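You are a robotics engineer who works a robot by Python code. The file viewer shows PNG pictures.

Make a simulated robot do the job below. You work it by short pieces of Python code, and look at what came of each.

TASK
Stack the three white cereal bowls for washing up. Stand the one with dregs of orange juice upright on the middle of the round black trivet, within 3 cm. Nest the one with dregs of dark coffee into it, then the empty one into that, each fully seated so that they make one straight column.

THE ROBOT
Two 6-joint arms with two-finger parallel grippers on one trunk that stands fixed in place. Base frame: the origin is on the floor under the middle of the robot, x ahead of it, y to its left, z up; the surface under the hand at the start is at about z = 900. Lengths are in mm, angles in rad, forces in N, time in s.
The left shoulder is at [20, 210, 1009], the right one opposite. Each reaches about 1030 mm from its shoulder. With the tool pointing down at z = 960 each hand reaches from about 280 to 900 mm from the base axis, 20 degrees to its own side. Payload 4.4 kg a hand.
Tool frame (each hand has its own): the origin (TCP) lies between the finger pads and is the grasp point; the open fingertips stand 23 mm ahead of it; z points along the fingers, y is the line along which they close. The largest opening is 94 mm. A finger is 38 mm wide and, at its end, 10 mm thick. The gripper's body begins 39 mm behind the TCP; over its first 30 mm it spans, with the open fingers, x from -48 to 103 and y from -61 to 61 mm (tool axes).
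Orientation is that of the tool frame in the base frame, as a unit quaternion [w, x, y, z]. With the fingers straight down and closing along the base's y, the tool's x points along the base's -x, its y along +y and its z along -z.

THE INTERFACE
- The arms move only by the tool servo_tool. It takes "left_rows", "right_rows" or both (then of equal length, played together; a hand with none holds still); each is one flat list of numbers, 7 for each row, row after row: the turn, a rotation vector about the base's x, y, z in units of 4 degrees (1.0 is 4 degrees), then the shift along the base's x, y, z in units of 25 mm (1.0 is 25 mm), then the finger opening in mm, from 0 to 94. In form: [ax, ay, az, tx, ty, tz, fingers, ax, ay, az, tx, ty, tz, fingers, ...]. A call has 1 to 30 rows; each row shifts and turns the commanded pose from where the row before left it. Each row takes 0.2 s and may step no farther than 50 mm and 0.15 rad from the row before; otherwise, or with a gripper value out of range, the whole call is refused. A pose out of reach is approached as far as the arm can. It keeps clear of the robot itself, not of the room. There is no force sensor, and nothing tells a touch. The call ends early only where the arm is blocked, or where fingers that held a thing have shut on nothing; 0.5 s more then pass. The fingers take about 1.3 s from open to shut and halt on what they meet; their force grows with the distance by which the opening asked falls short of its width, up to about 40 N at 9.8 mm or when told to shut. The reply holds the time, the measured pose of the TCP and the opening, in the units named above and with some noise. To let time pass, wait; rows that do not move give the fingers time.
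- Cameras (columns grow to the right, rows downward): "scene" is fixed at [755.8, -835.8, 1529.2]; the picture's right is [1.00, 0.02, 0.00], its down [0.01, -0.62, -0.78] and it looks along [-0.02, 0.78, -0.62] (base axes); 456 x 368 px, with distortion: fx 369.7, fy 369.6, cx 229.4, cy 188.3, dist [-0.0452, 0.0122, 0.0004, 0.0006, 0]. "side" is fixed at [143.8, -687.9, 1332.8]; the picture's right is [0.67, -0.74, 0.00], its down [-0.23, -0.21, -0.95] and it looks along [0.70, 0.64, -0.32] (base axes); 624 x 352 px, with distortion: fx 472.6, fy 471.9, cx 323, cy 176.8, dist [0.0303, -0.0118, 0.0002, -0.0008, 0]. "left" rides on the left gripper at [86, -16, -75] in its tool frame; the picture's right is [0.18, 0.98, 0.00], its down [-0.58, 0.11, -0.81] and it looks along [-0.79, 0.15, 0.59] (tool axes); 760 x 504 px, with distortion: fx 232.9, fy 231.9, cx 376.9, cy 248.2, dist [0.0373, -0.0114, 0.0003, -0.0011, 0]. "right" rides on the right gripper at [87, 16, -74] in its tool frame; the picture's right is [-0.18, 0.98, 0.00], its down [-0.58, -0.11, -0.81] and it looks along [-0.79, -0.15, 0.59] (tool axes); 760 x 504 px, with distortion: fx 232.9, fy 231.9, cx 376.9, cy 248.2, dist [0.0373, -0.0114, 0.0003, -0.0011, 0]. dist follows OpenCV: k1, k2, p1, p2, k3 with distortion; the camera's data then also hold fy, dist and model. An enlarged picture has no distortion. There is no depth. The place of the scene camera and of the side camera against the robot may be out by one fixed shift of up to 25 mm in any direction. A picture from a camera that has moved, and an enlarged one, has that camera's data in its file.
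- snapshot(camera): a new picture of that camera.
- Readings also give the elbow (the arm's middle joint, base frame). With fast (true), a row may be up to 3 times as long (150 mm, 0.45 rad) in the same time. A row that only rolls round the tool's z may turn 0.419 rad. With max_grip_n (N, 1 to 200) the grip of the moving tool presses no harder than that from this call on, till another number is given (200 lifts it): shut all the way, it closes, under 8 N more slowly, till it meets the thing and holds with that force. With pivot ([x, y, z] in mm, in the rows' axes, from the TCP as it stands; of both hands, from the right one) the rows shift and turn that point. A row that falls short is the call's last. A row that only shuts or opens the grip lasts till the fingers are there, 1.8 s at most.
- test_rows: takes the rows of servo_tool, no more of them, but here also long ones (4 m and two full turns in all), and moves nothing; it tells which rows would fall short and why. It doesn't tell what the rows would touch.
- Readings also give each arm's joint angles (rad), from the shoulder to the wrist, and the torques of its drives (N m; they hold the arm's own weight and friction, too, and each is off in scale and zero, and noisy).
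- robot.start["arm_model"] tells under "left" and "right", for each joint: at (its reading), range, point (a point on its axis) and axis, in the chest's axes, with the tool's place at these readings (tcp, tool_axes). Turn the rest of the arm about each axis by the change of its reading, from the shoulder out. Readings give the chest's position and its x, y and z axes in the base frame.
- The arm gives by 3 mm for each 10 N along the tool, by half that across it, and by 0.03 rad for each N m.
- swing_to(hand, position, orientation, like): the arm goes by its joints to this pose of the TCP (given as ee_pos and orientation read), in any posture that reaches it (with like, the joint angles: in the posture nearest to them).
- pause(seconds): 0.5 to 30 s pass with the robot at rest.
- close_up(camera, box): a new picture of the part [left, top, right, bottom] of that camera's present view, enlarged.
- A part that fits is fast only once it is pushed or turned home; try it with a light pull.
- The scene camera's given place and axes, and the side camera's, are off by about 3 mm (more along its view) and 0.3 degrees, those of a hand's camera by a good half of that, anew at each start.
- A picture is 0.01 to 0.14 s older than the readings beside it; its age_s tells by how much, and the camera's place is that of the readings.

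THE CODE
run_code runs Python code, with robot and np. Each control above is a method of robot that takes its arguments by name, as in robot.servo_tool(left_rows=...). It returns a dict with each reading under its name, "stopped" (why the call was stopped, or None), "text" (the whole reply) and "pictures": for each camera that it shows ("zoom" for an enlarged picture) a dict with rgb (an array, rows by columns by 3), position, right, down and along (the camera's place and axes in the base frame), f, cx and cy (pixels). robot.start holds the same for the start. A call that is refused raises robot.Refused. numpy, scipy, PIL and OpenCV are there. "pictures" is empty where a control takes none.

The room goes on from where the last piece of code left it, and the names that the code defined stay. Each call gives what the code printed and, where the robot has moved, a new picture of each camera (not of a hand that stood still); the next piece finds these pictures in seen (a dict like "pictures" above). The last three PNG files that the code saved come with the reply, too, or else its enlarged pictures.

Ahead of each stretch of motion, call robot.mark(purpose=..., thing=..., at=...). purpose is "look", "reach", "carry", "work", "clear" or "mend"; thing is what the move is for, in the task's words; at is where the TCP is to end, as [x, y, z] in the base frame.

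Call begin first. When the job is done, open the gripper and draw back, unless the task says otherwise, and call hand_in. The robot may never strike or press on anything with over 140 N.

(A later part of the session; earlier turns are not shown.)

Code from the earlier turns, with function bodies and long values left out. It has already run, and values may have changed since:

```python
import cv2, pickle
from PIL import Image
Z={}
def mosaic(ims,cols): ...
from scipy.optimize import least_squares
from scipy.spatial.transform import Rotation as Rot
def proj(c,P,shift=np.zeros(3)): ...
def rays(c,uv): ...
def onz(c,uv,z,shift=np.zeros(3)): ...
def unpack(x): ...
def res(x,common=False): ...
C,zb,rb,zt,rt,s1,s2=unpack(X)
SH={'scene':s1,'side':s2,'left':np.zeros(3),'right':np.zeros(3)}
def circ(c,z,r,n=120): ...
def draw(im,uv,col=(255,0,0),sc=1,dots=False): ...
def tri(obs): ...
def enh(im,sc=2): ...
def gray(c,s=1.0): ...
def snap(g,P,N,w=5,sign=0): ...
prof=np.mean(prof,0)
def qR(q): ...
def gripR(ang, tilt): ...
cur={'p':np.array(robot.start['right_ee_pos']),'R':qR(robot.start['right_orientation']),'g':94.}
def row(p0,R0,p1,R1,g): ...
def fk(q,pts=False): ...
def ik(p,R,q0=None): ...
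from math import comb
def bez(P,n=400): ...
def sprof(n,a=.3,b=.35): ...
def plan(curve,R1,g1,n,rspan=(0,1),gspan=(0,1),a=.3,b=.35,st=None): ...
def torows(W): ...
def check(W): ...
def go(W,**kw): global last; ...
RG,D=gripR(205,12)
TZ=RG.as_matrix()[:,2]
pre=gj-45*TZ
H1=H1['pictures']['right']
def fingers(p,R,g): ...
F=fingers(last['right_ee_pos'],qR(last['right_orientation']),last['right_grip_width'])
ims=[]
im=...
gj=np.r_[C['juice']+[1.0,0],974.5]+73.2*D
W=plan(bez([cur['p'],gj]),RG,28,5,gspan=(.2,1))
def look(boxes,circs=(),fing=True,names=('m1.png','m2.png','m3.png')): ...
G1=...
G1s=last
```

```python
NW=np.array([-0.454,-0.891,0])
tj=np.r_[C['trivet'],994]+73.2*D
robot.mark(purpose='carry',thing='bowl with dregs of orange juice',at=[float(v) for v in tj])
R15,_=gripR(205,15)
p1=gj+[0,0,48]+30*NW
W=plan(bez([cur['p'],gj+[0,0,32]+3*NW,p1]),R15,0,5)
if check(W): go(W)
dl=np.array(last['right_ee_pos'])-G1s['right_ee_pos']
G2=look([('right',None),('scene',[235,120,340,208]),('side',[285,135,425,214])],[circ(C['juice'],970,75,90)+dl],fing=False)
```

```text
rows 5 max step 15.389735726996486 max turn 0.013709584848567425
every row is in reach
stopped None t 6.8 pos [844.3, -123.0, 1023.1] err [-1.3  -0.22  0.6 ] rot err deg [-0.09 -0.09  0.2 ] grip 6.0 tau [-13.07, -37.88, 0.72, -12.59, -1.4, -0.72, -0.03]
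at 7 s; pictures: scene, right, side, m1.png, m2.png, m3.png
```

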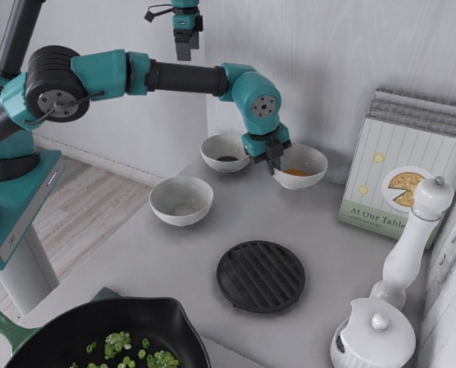

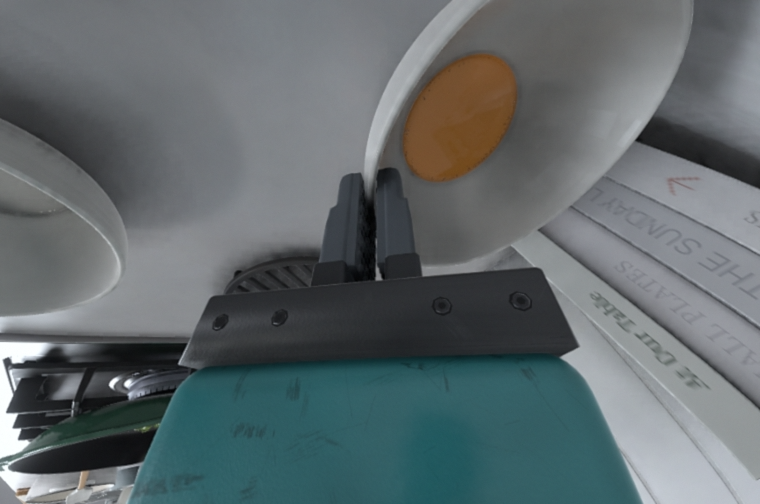

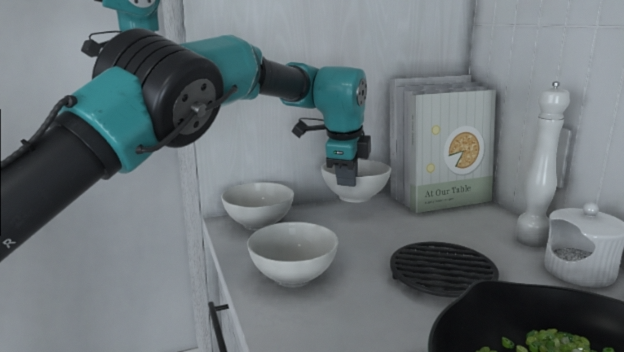

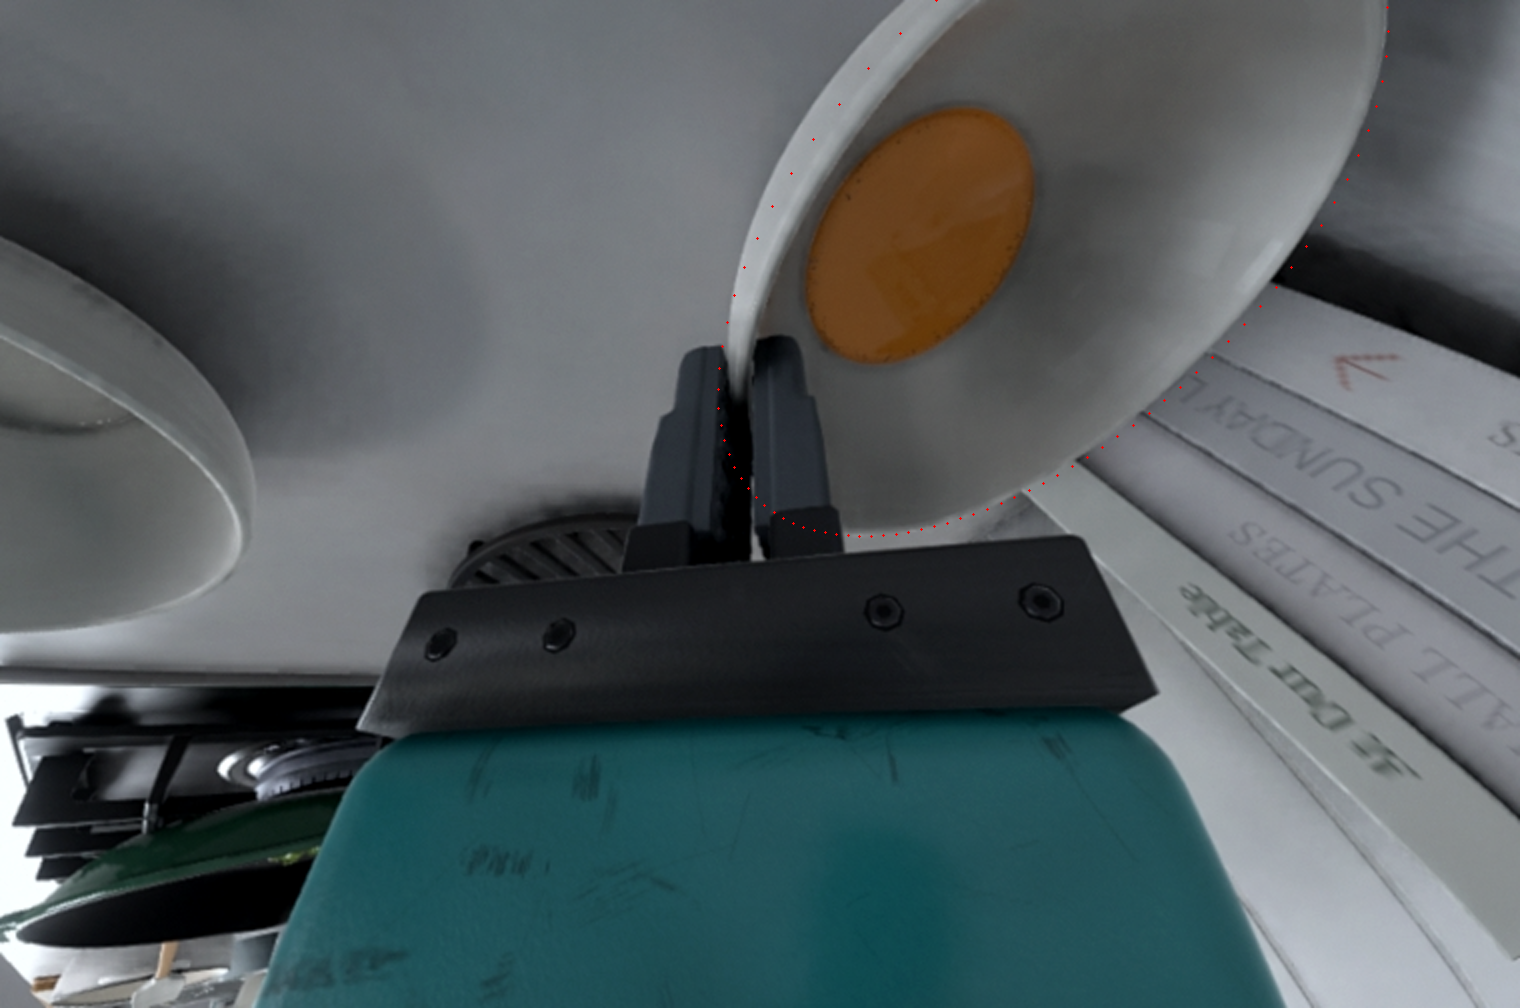

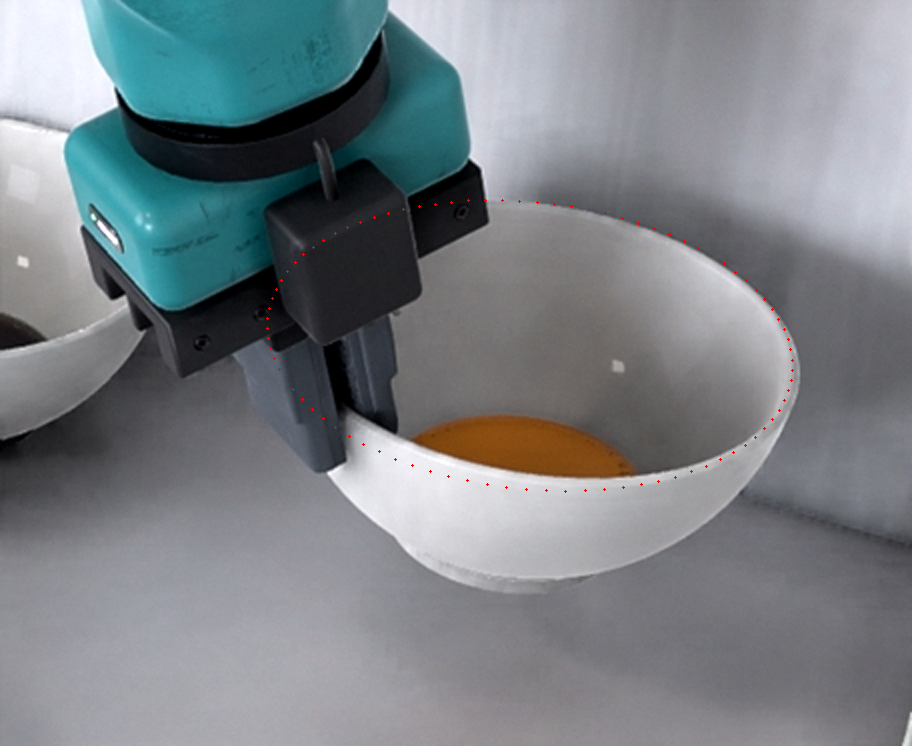

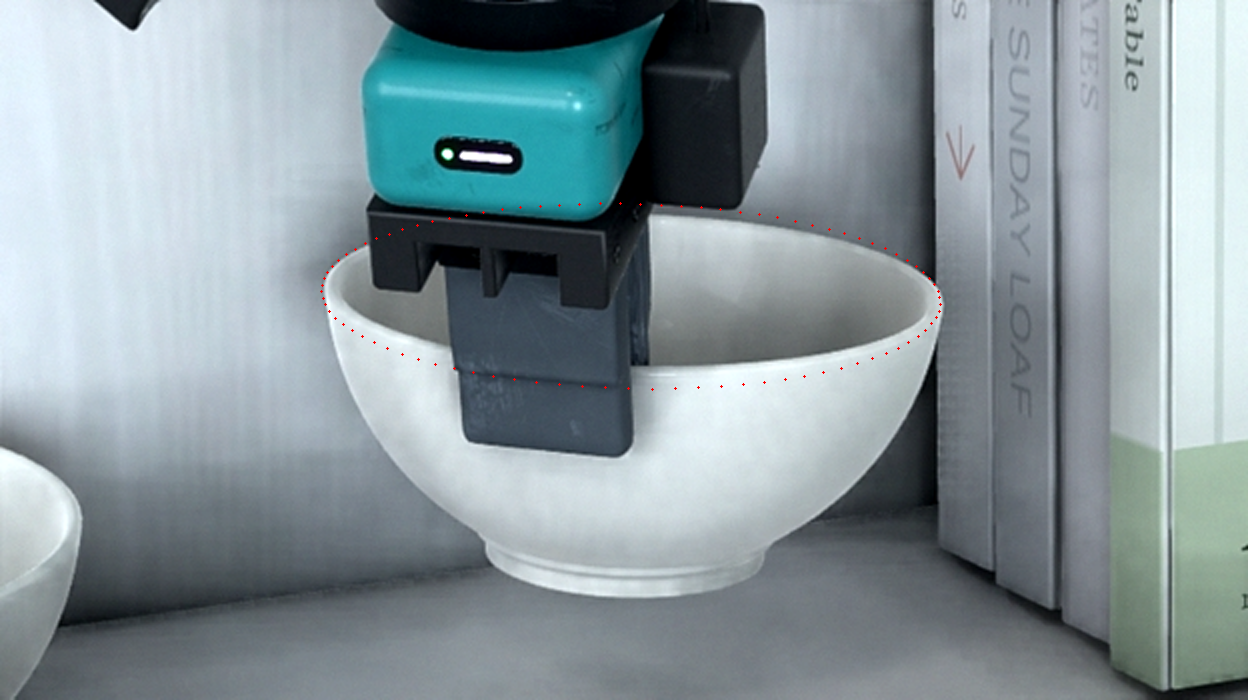

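```python
pz=np.arange(921,970,3.)-969.2; pr=prof[4:].copy()-0.1
pth=np.arctan(np.gradient(pr,pz))
def contour(o,c,R,body=True):
    # bowl frame: origin at the centre of the rim's torus
    ol=R.inv().apply(o-c);P=[];N=[]
    for t in np.linspace(0,2*np.pi,120,endpoint=False):
        e=np.array([np.cos(t),np.sin(t),0]);Q=72.9*e;T=np.array([-e[1],e[0],0]);n=np.cross(T,Q-ol);n/=np.linalg.norm(n)
        if n@e<0:n=-n
        if n[2]<-0.12:
            if n[2]>-0.3: continue
            n=-n
        P.append(Q+2.25*n);N.append(n)
    if body:
        rho=np.hypot(*ol[:2]);ph=np.arctan2(ol[1],ol[0])
        for r_,z_,a_ in zip(pr[1:-1],pz[1:-1],pth[1:-1]):
            nr,nz=np.cos(a_),-np.sin(a_);k=(r_*nr+(z_-ol[2])*nz)/(nr*rho)
            if abs(k)<1:
                for s in(-1,1):
                    t=ph+s*np.arccos(k);e=np.array([np.cos(t),np.sin(t),0]);P.append(r_*e+[0,0,z_]);N.append(nr*e+[0,0,nz])
    return R.apply(np.array(P))+c,R.apply(np.array(N))
def handmask(c,sh,st):
    m=np.zeros(c['rgb'].shape[:2],np.uint8)
    if st is None: return m
    p=np.array(st['right_ee_pos']);R=qR(st['right_orientation']);g=st['right_grip_width']/2
    hand=np.linalg.norm(np.array(c['position'])-p)<200
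    B=[((-24,24),(g-3,g+19),(-45,27)),((-24,24),(-g-19,-g+3),(-45,27))]
    if not hand: B+=[((-34,34),(-58,58),(-230,-33)),((-62,-25),(-24,24),(-105,-40)),((25,112),(-8,42),(-120,-55))]
    else: cv2.fillPoly(m,[np.array([[200,290],[548,260],[700,504],[100,504]])],1)
    for b in B:
        V=np.array([[x,y,z] for x in b[0] for y in b[1] for z in b[2]])
        cv2.fillConvexPoly(m,cv2.convexHull(proj(c,p+R.apply(V),sh).round().astype(np.int32)),1)
    return m
def fitbowl(views,c0,st=None,body=True,level=False,ws=(10,6,3,2),save=True,t0=(0,0)):
    x=np.r_[c0,t0].astype(float);pre=[(c,sh,gray(c,.8),handmask(c,sh,st)) for c,sh in views]
    def pose(x): return x[:3],Rot.from_rotvec(np.radians([x[3],x[4],0]))
    for w in ws:
        c_,R_=pose(x);obs=[]
        for c,sh,g,m in pre:
            o=np.array(c['position'])+sh;P,N=contour(o,c_,R_,body)
            ok=(P-o)@np.array(c['along'])>0.42*np.linalg.norm(P-o,axis=1);P,N=P[ok],N[ok]
            uv=proj(c,P,sh);n=proj(c,P+N*.1,sh)-uv;sc=np.linalg.norm(n,axis=1)*10;n/=np.linalg.norm(n,axis=1)[:,None]
            ok=(uv[:,0]>6)&(uv[:,1]>6)&(uv[:,0]<g.shape[1]-7)&(uv[:,1]<g.shape[0]-7)
            ok[ok]=m[uv[ok,1].astype(int),uv[ok,0].astype(int)]==0
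            Q,s=snap(g,uv[ok],n[ok],w);k=s>1.2
            obs.append((c,o,R_.inv().apply(P[ok][k]-c_),N[ok][k],rays(c,Q[k]),Q[k]))
        def f(x):
            cc,RR=pose(x);out=[]
            for c,o,Pl,N,Dr,Q in obs:
                P=RR.apply(Pl)+cc-o;out.append(np.sum((P-Dr*np.sum(P*Dr,1)[:,None])*N,1))
            return np.concatenate(out)
        if level:
            rr=least_squares(lambda y:f(np.r_[y,0,0]),x[:3],loss='cauchy',f_scale=max(.25,w*.12));x=np.r_[rr.x,0,0]
        else:
            rr=least_squares(f,x,loss='cauchy',f_scale=max(.25,w*.12));x=rr.x
    if save:
        for i,((c,sh,g,m),ob) in enumerate(zip(pre,obs)):
            im=enh(c['rgb']);draw(im,proj(c,pose(x)[1].apply(ob[2])+x[:3],sh),sc=2,dots=True);Image.fromarray(im).save(f'm{i+1}.png')
    return x,np.median(np.abs(rr.fun)),len(rr.fun)
B0={}
for o in ('juice','coffee','empty'):
    v=[(Z[('scene',o)],s1),(Z[('side',o)],s2)]
    B0[o]=fitbowl(v,np.r_[C[o],969.2],save=False);print(o,B0[o])
    for vv in v: print('   ',fitbowl([vv],np.r_[C[o],969.2],save=False))
print('H1',fitbowl([(H1,0*s1)],np.r_[C['juice'],969.2],save=False,ws=(4,3,2),level=True))
print('G1',fitbowl([(G1['scene'],s1),(G1['side'],s2)],np.r_[C['juice'],969.2],G1s,save=False))
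print('G2 hand',fitbowl([(G2['right'],0*s1)],np.r_[C['juice'],969.2]+dl,last,save=False,ws=(6,4,2,2)))
print('G2',fitbowl([(G2['scene'],s1),(G2['side'],s2)],np.r_[C['juice'],969.2]+dl,last))
```

```text
juice (array([923.96, -66.01, 969.15,   0.43,  -0.1 ]), np.float64(0.20245651015507535), 293)
    (array([923.45, -67.97, 971.07,   0.77,   0.09]), np.float64(0.10521444742109841), 144)
    (array([921.39, -68.1 , 970.23,   0.19,  -0.07]), np.float64(0.13667882132707676), 148)
coffee (array([736.7 ,  31.43, 969.32,   0.28,  -0.21]), np.float64(0.1359070881328384), 293)
    (array([736.69,  30.63, 970.24,   0.64,  -0.49]), np.float64(0.14745621227076103), 144)
    (array([736.95,  31.62, 969.16,   0.27,  -0.18]), np.float64(0.07474306036835504), 148)
empty (array([ 634.49, -179.95,  968.25,    0.87,   -0.01]), np.float64(0.35576405661294275), 290)
    (array([ 634.26, -179.31,  967.33,    0.67,    0.29]), np.float64(0.12331973395549328), 143)
    (array([ 633.36, -180.18,  969.31,    0.4 ,    0.15]), np.float64(0.09226898346007967), 146)
H1 (array([923.71, -64.35, 969.94,   0.  ,   0.  ]), np.float64(0.21309939753964716), 81)
G1 (array([925.06, -64.82, 970.41,  -0.06,   1.04]), np.float64(0.13728968119740292), 151)
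G2 hand (array([ 910.5 ,  -90.18, 1012.63,   -1.23,    1.97]), np.float64(0.15957481329580925), 71)
G2 (array([ 910.58,  -91.95, 1014.21,   -0.75,    2.54]), np.float64(0.13320571371052603), 153)
at 7 s; pictures: m1.png, m2.png
```

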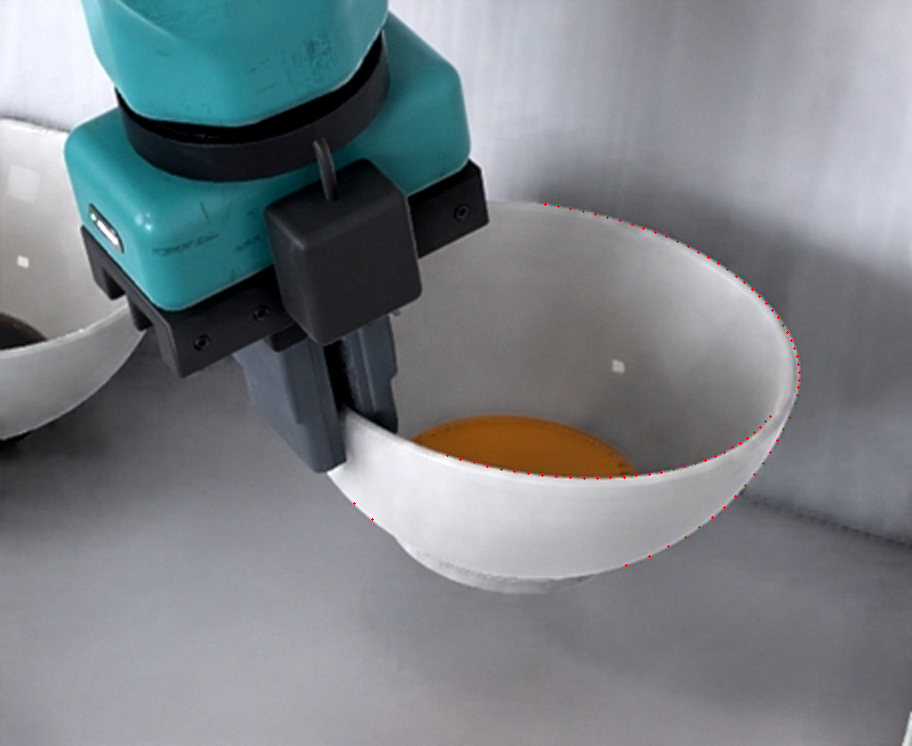

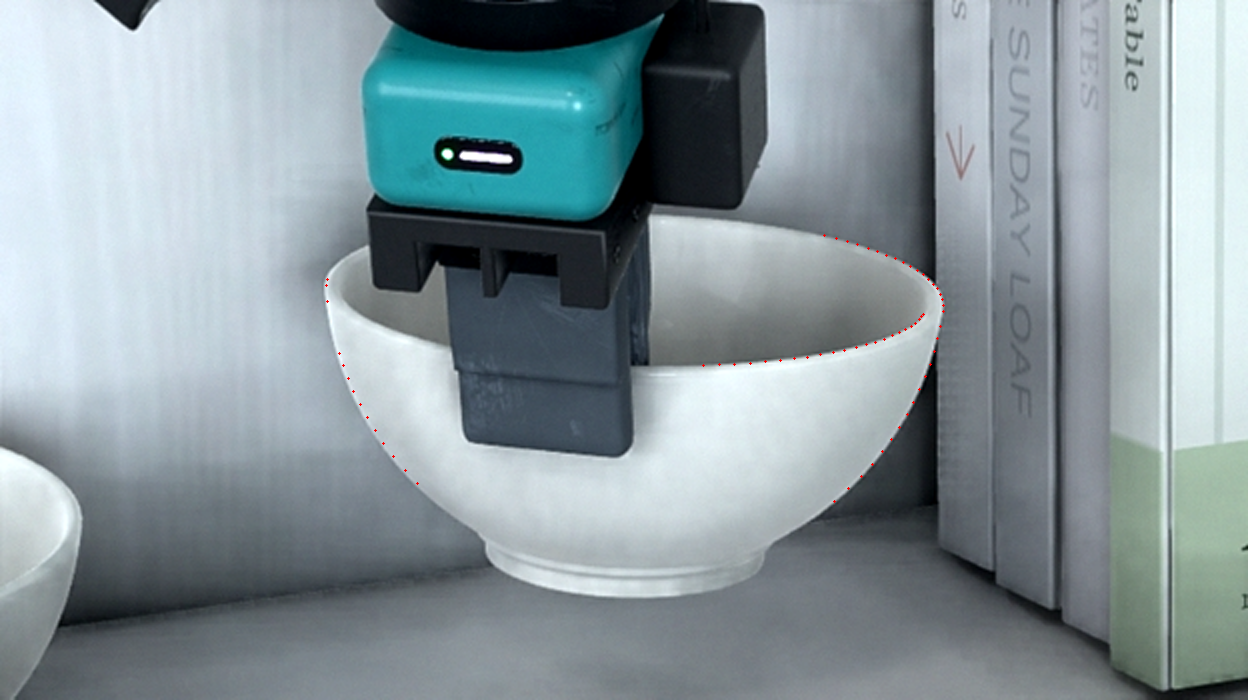

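```python
def placepose(xb,st,target,bias=(0.45,-0.1)):
    Rc=Rot.from_rotvec(-np.radians([xb[3]-bias[0],xb[4]-bias[1],0]))
    return np.array(target)+Rc.apply(np.array(st['right_ee_pos'])-xb[:3]),Rc*qR(st['right_orientation'])
xb=np.array([910.58,-91.95,1014.21,-0.75,2.54]);G2s=last
pt,Rt=placepose(xb,last,np.r_[C['trivet'],985.5]);print(pt,np.degrees((Rt*R15.inv()).as_rotvec()))
robot.mark(purpose='carry',thing='bowl with dregs of orange juice',at=[float(v) for v in pt])
W=plan(bez([cur['p'],cur['p']+70*NW+[0,0,14],pt+[0,0,48],pt+[0,0,42],pt]),Rt,0,14,rspan=(0,.6),a=.25,b=.55)
if check(W): go(W)
G3=look([('right',None),('scene',[205,200,325,325]),('side',[365,185,525,305])],fing=False);G3s=last
print(fitbowl([(G3['scene'],s1),(G3['side'],s2)],np.r_[C['trivet'],986],last))
```

```text
[ 747.49 -393.17  990.68] [ 1.11 -2.74  0.2 ]
rows 14 max step 31.48870220245174 max turn 0.008666194973045757
every row is in reach
stopped None t 9.8 pos [748.4, -393.1, 992.4] err [0.91 0.07 1.72] rot err deg [ 0.04 -0.36  0.09] grip 6.0 tau [-10.6, -33.2, 1.31, -11.87, -0.93, -0.61, -0.18]
(array([ 813.51, -362.17,  985.09,   -1.33,    0.18]), np.float64(0.3951165283020136), 162)
at 10 s; pictures: scene, right, side, m3.png, m1.png, m2.png
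```

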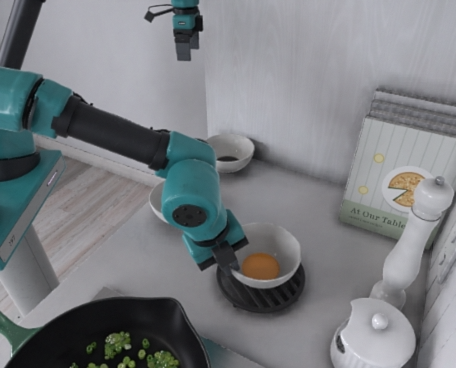

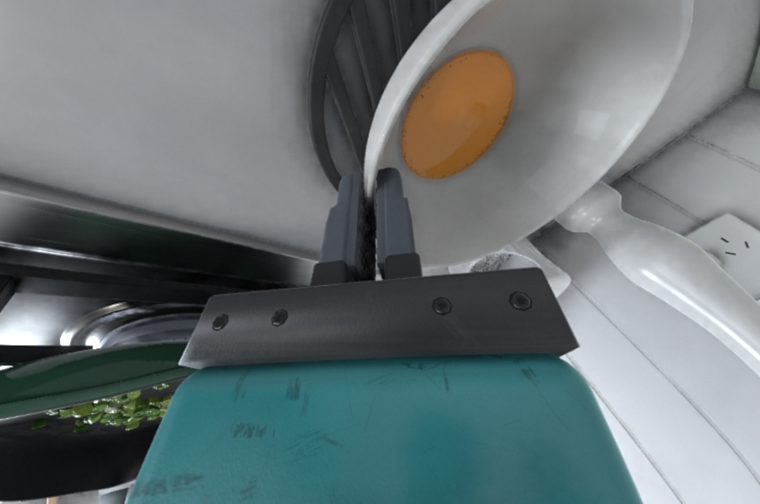

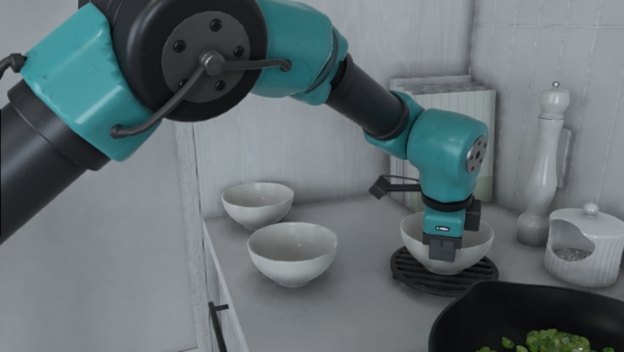

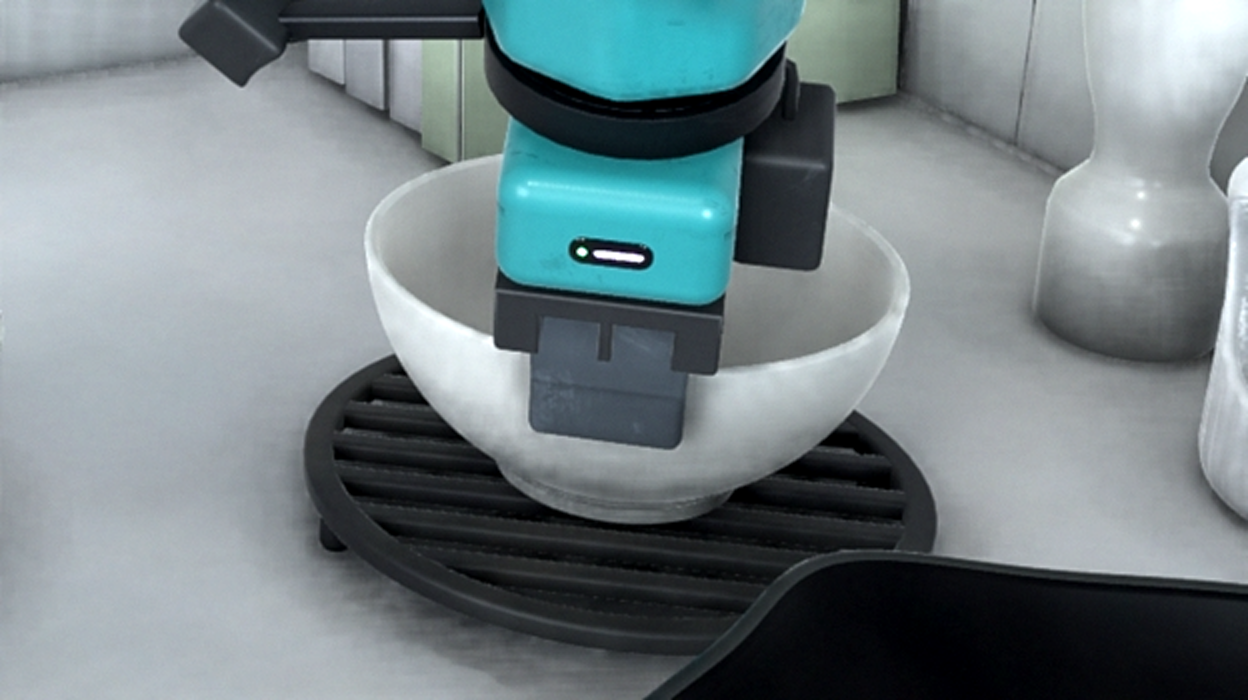

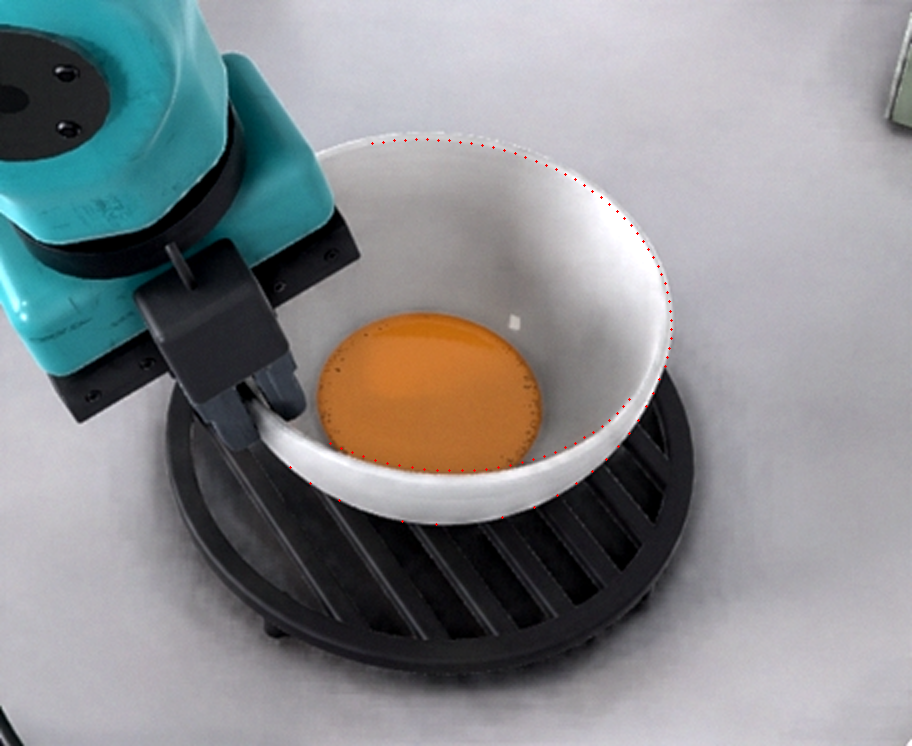

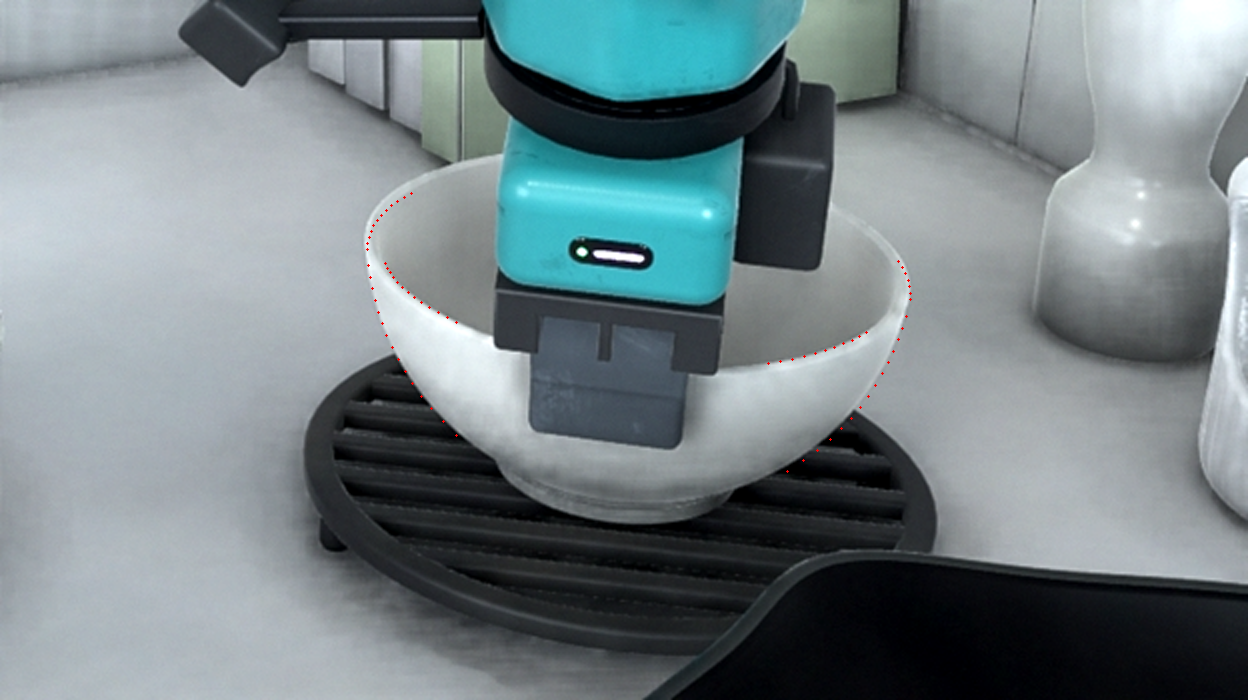

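```python
Rrel=qR(last['right_orientation'])*qR(G2s['right_orientation']).inv()
cp=np.array(last['right_ee_pos'])+Rrel.apply(xb[:3]-G2s['right_ee_pos']);print('pred',cp)
print(fitbowl([(G3['scene'],s1),(G3['side'],s2)],cp,last,ws=(3,2,2),t0=(.5,-.4),save=False))
print(fitbowl([(G3['right'],0*s1)],cp+[0,1.7,-1.6],last,ws=(3,2,2),t0=(0,-.6),save=False))
T1=robot.close_up(camera='right',box=[270,0,470,200])['pictures']['zoom']
im=enh(np.clip(T1['rgb'].astype(int)*2,0,255).astype(np.uint8))
for z,col in ((918,(255,0,0)),(921,(0,255,0))):
    for r_ in (90,81): draw(im,proj(T1,circ(C['trivet'],z,r_,200)),col,sc=2,dots=True)
Image.fromarray(im).save('m1.png')
ims=[]
for k in (('side','trivet'),('scene','trivet')):
    c=Z[k];im=enh(np.clip(c['rgb'].astype(int)*2,0,255).astype(np.uint8))
    for r_ in (90,81): draw(im,proj(c,circ(C['trivet'],918,r_,120),SH[k[0]]),sc=2,dots=True)
    ims.append(im)
Image.fromarray(mosaic(ims,1)).save('m2.png')
c=robot.close_up(camera='side',box=[390,240,494,298])['pictures']['zoom'];im=enh(c['rgb'])
draw(im,proj(c,circ(cp,918,33,60),s2),sc=2,dots=True);Image.fromarray(im).save('m3.png')
```

```text
pred [ 814.99 -361.8   987.67]
(array([ 813.84, -361.39,  985.16,    1.25,   -0.75]), np.float64(0.29344137642141127), 157)
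(array([ 812.8 , -359.66,  987.51,   -0.69,   -0.98]), np.float64(0.1350358745733729), 70)
at 10 s; pictures: m1.png, m2.png, m3.png
```

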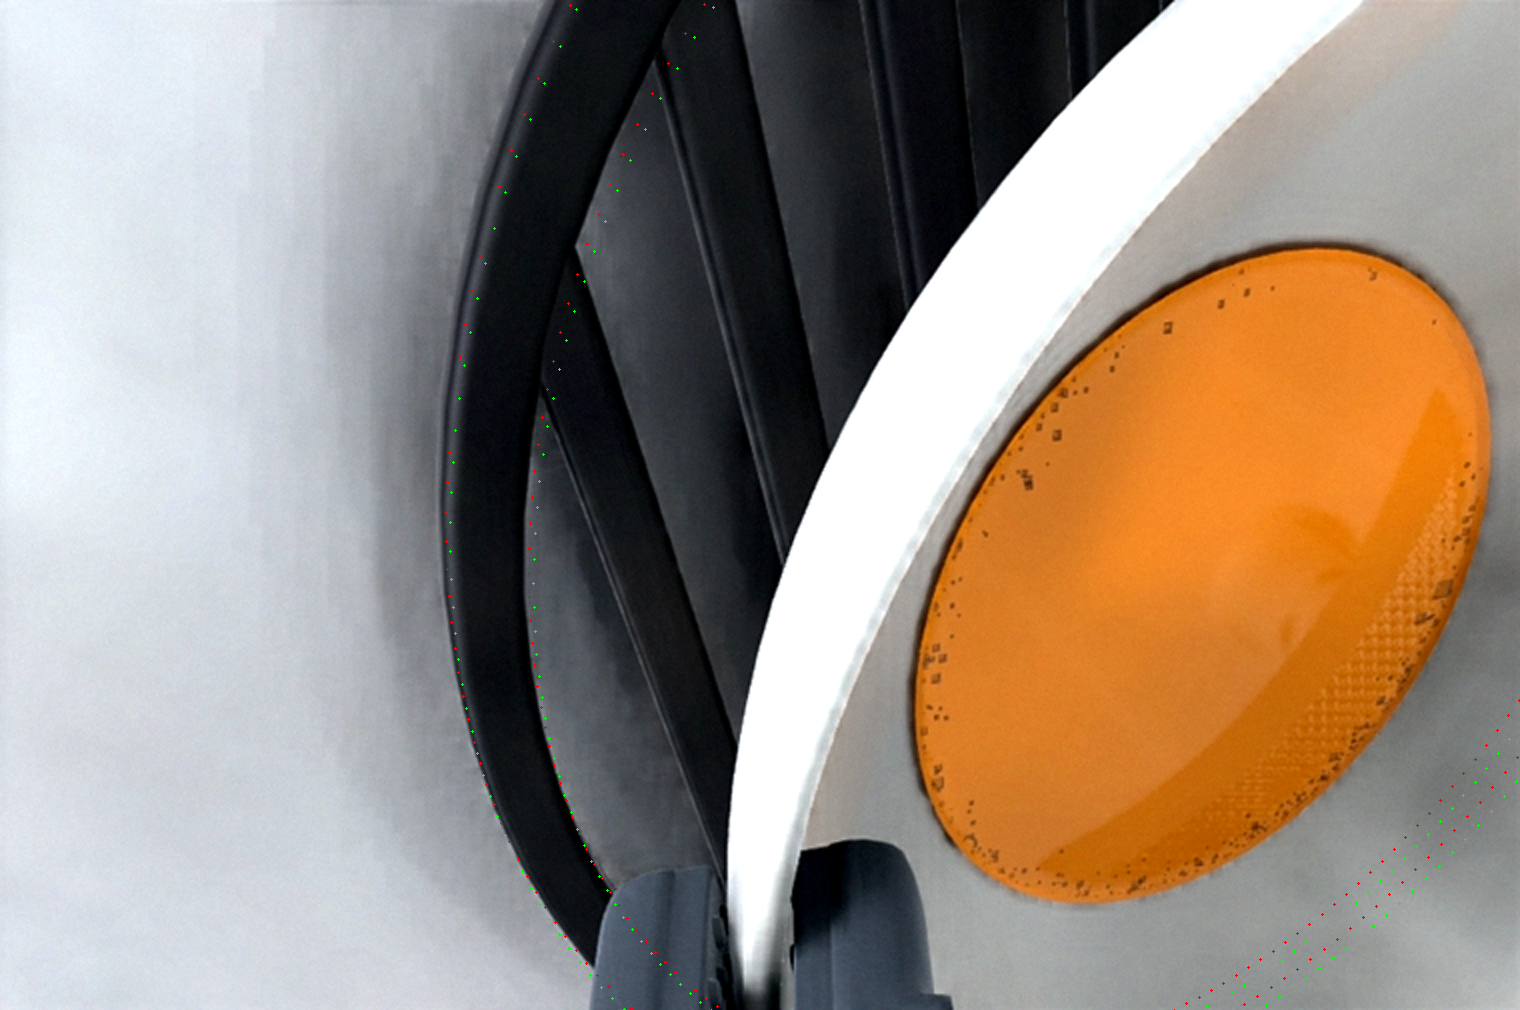

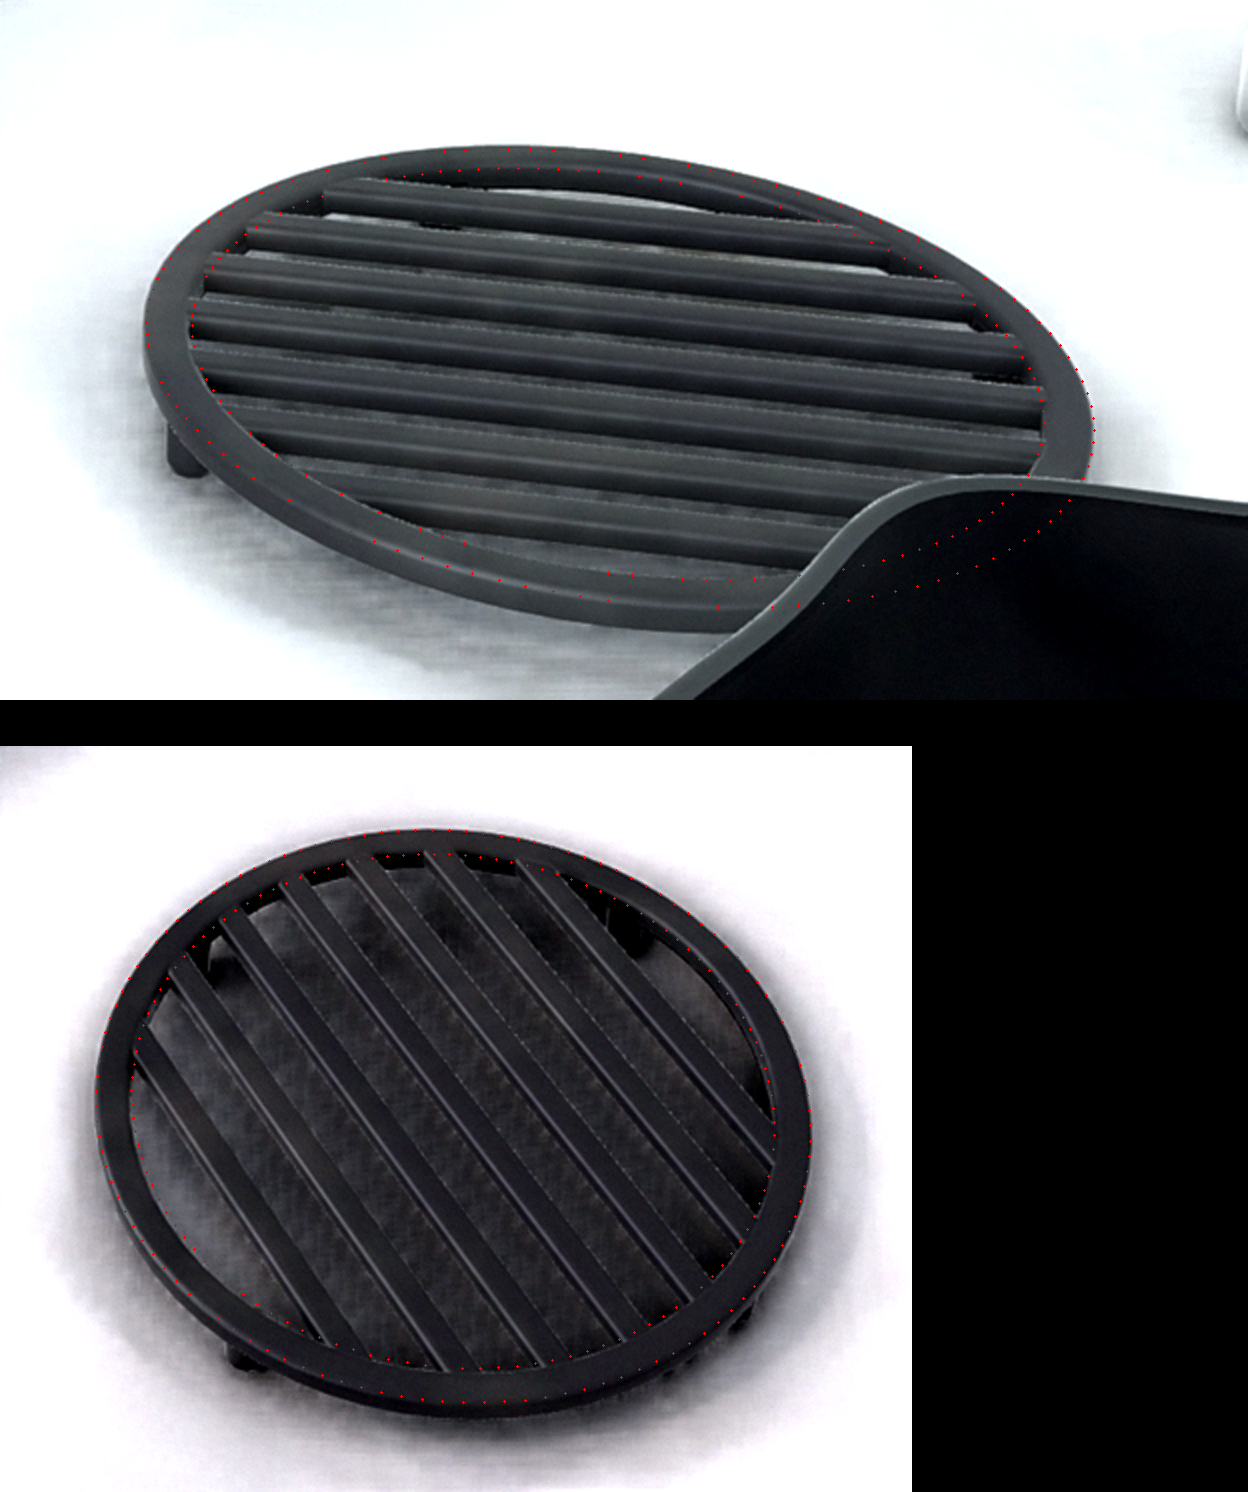

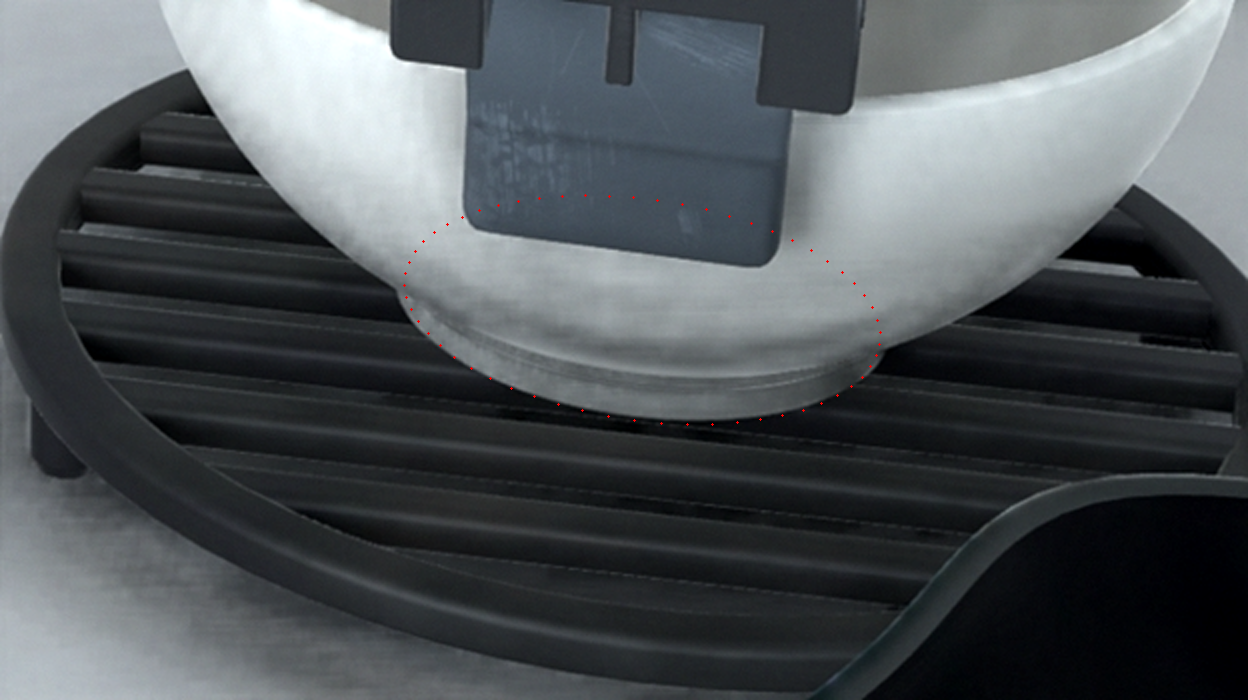

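```python
pd=cur['p']+[0,0,-1.2]
Rr=cur['R'];TZr=Rr.as_matrix()[:,2]
RG,D=gripR(205,15);TZ=RG.as_matrix()[:,2]
gc=np.r_[B0['coffee'][0][:2]+[.3,.5],975]+72.8*D
prec=gc-42*TZ
up=pd-34*TZr
robot.mark(purpose='clear',thing='bowl with dregs of orange juice',at=[float(v) for v in up])
W=[(pd,Rr,0.),(pd,Rr,32.),(pd-7*TZr,Rr,32.),(pd-20*TZr,Rr,32.),(up,Rr,32.)]
go(W)
if last['stopped'] is None and last['right_grip_width']>28:
    robot.mark(purpose='reach',thing='bowl with dregs of dark coffee',at=[float(v) for v in gc])
    W=plan(bez([cur['p'],cur['p']-35*TZr+[0,25,0],prec-50*TZ+[0,-40,0],prec]),RG,32,13,a=.25,b=.35)
    if check(W): go(W)
H2=look([('right',None),('scene',[205,200,325,325]),('side',[365,195,525,305])],[circ(C['coffee'],970,75,90),circ(C['coffee'],916,38.4,40)]);H2s=last
print(fitbowl([(H2['right'],0*s1)],np.r_[C['coffee'],969.2],last,save=False,ws=(4,3,2),level=True))
print(fitbowl([(H2['scene'],s1),(H2['side'],s2)],np.r_[C['trivet'],986.5],save=False,ws=(5,3,2),level=True))
```

```text
stopped None t 11.6 pos [738.3, -399.7, 1022.5] err [ 0.33 -2.15  0.68] rot err deg [0.14 0.   0.03] grip 32.0 tau [-10.2, -30.61, 0.47, -10.35, -0.88, -0.25, -0.12]
rows 13 max step 40.59198391942799 max turn 0.005079254202162161
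every row is in reach
stopped None t 14.6 pos [660.1, -2.0, 1016.8] err [-1.07  1.43  1.23] rot err deg [ 0.01 -0.4   0.04] grip 32.0 tau [-8.78, -27.79, -0.01, -9.8, -0.99, -0.32, -0.16]
(array([736.13,  35.26, 970.44,   0.  ,   0.  ]), np.float64(0.2992298293671971), 75)
(array([ 812.89, -362.9 ,  986.68,    0.  ,    0.  ]), np.float64(0.3497431499913814), 283)
at 15 s; pictures: scene, right, side, m1.png, m2.png, m3.png
```

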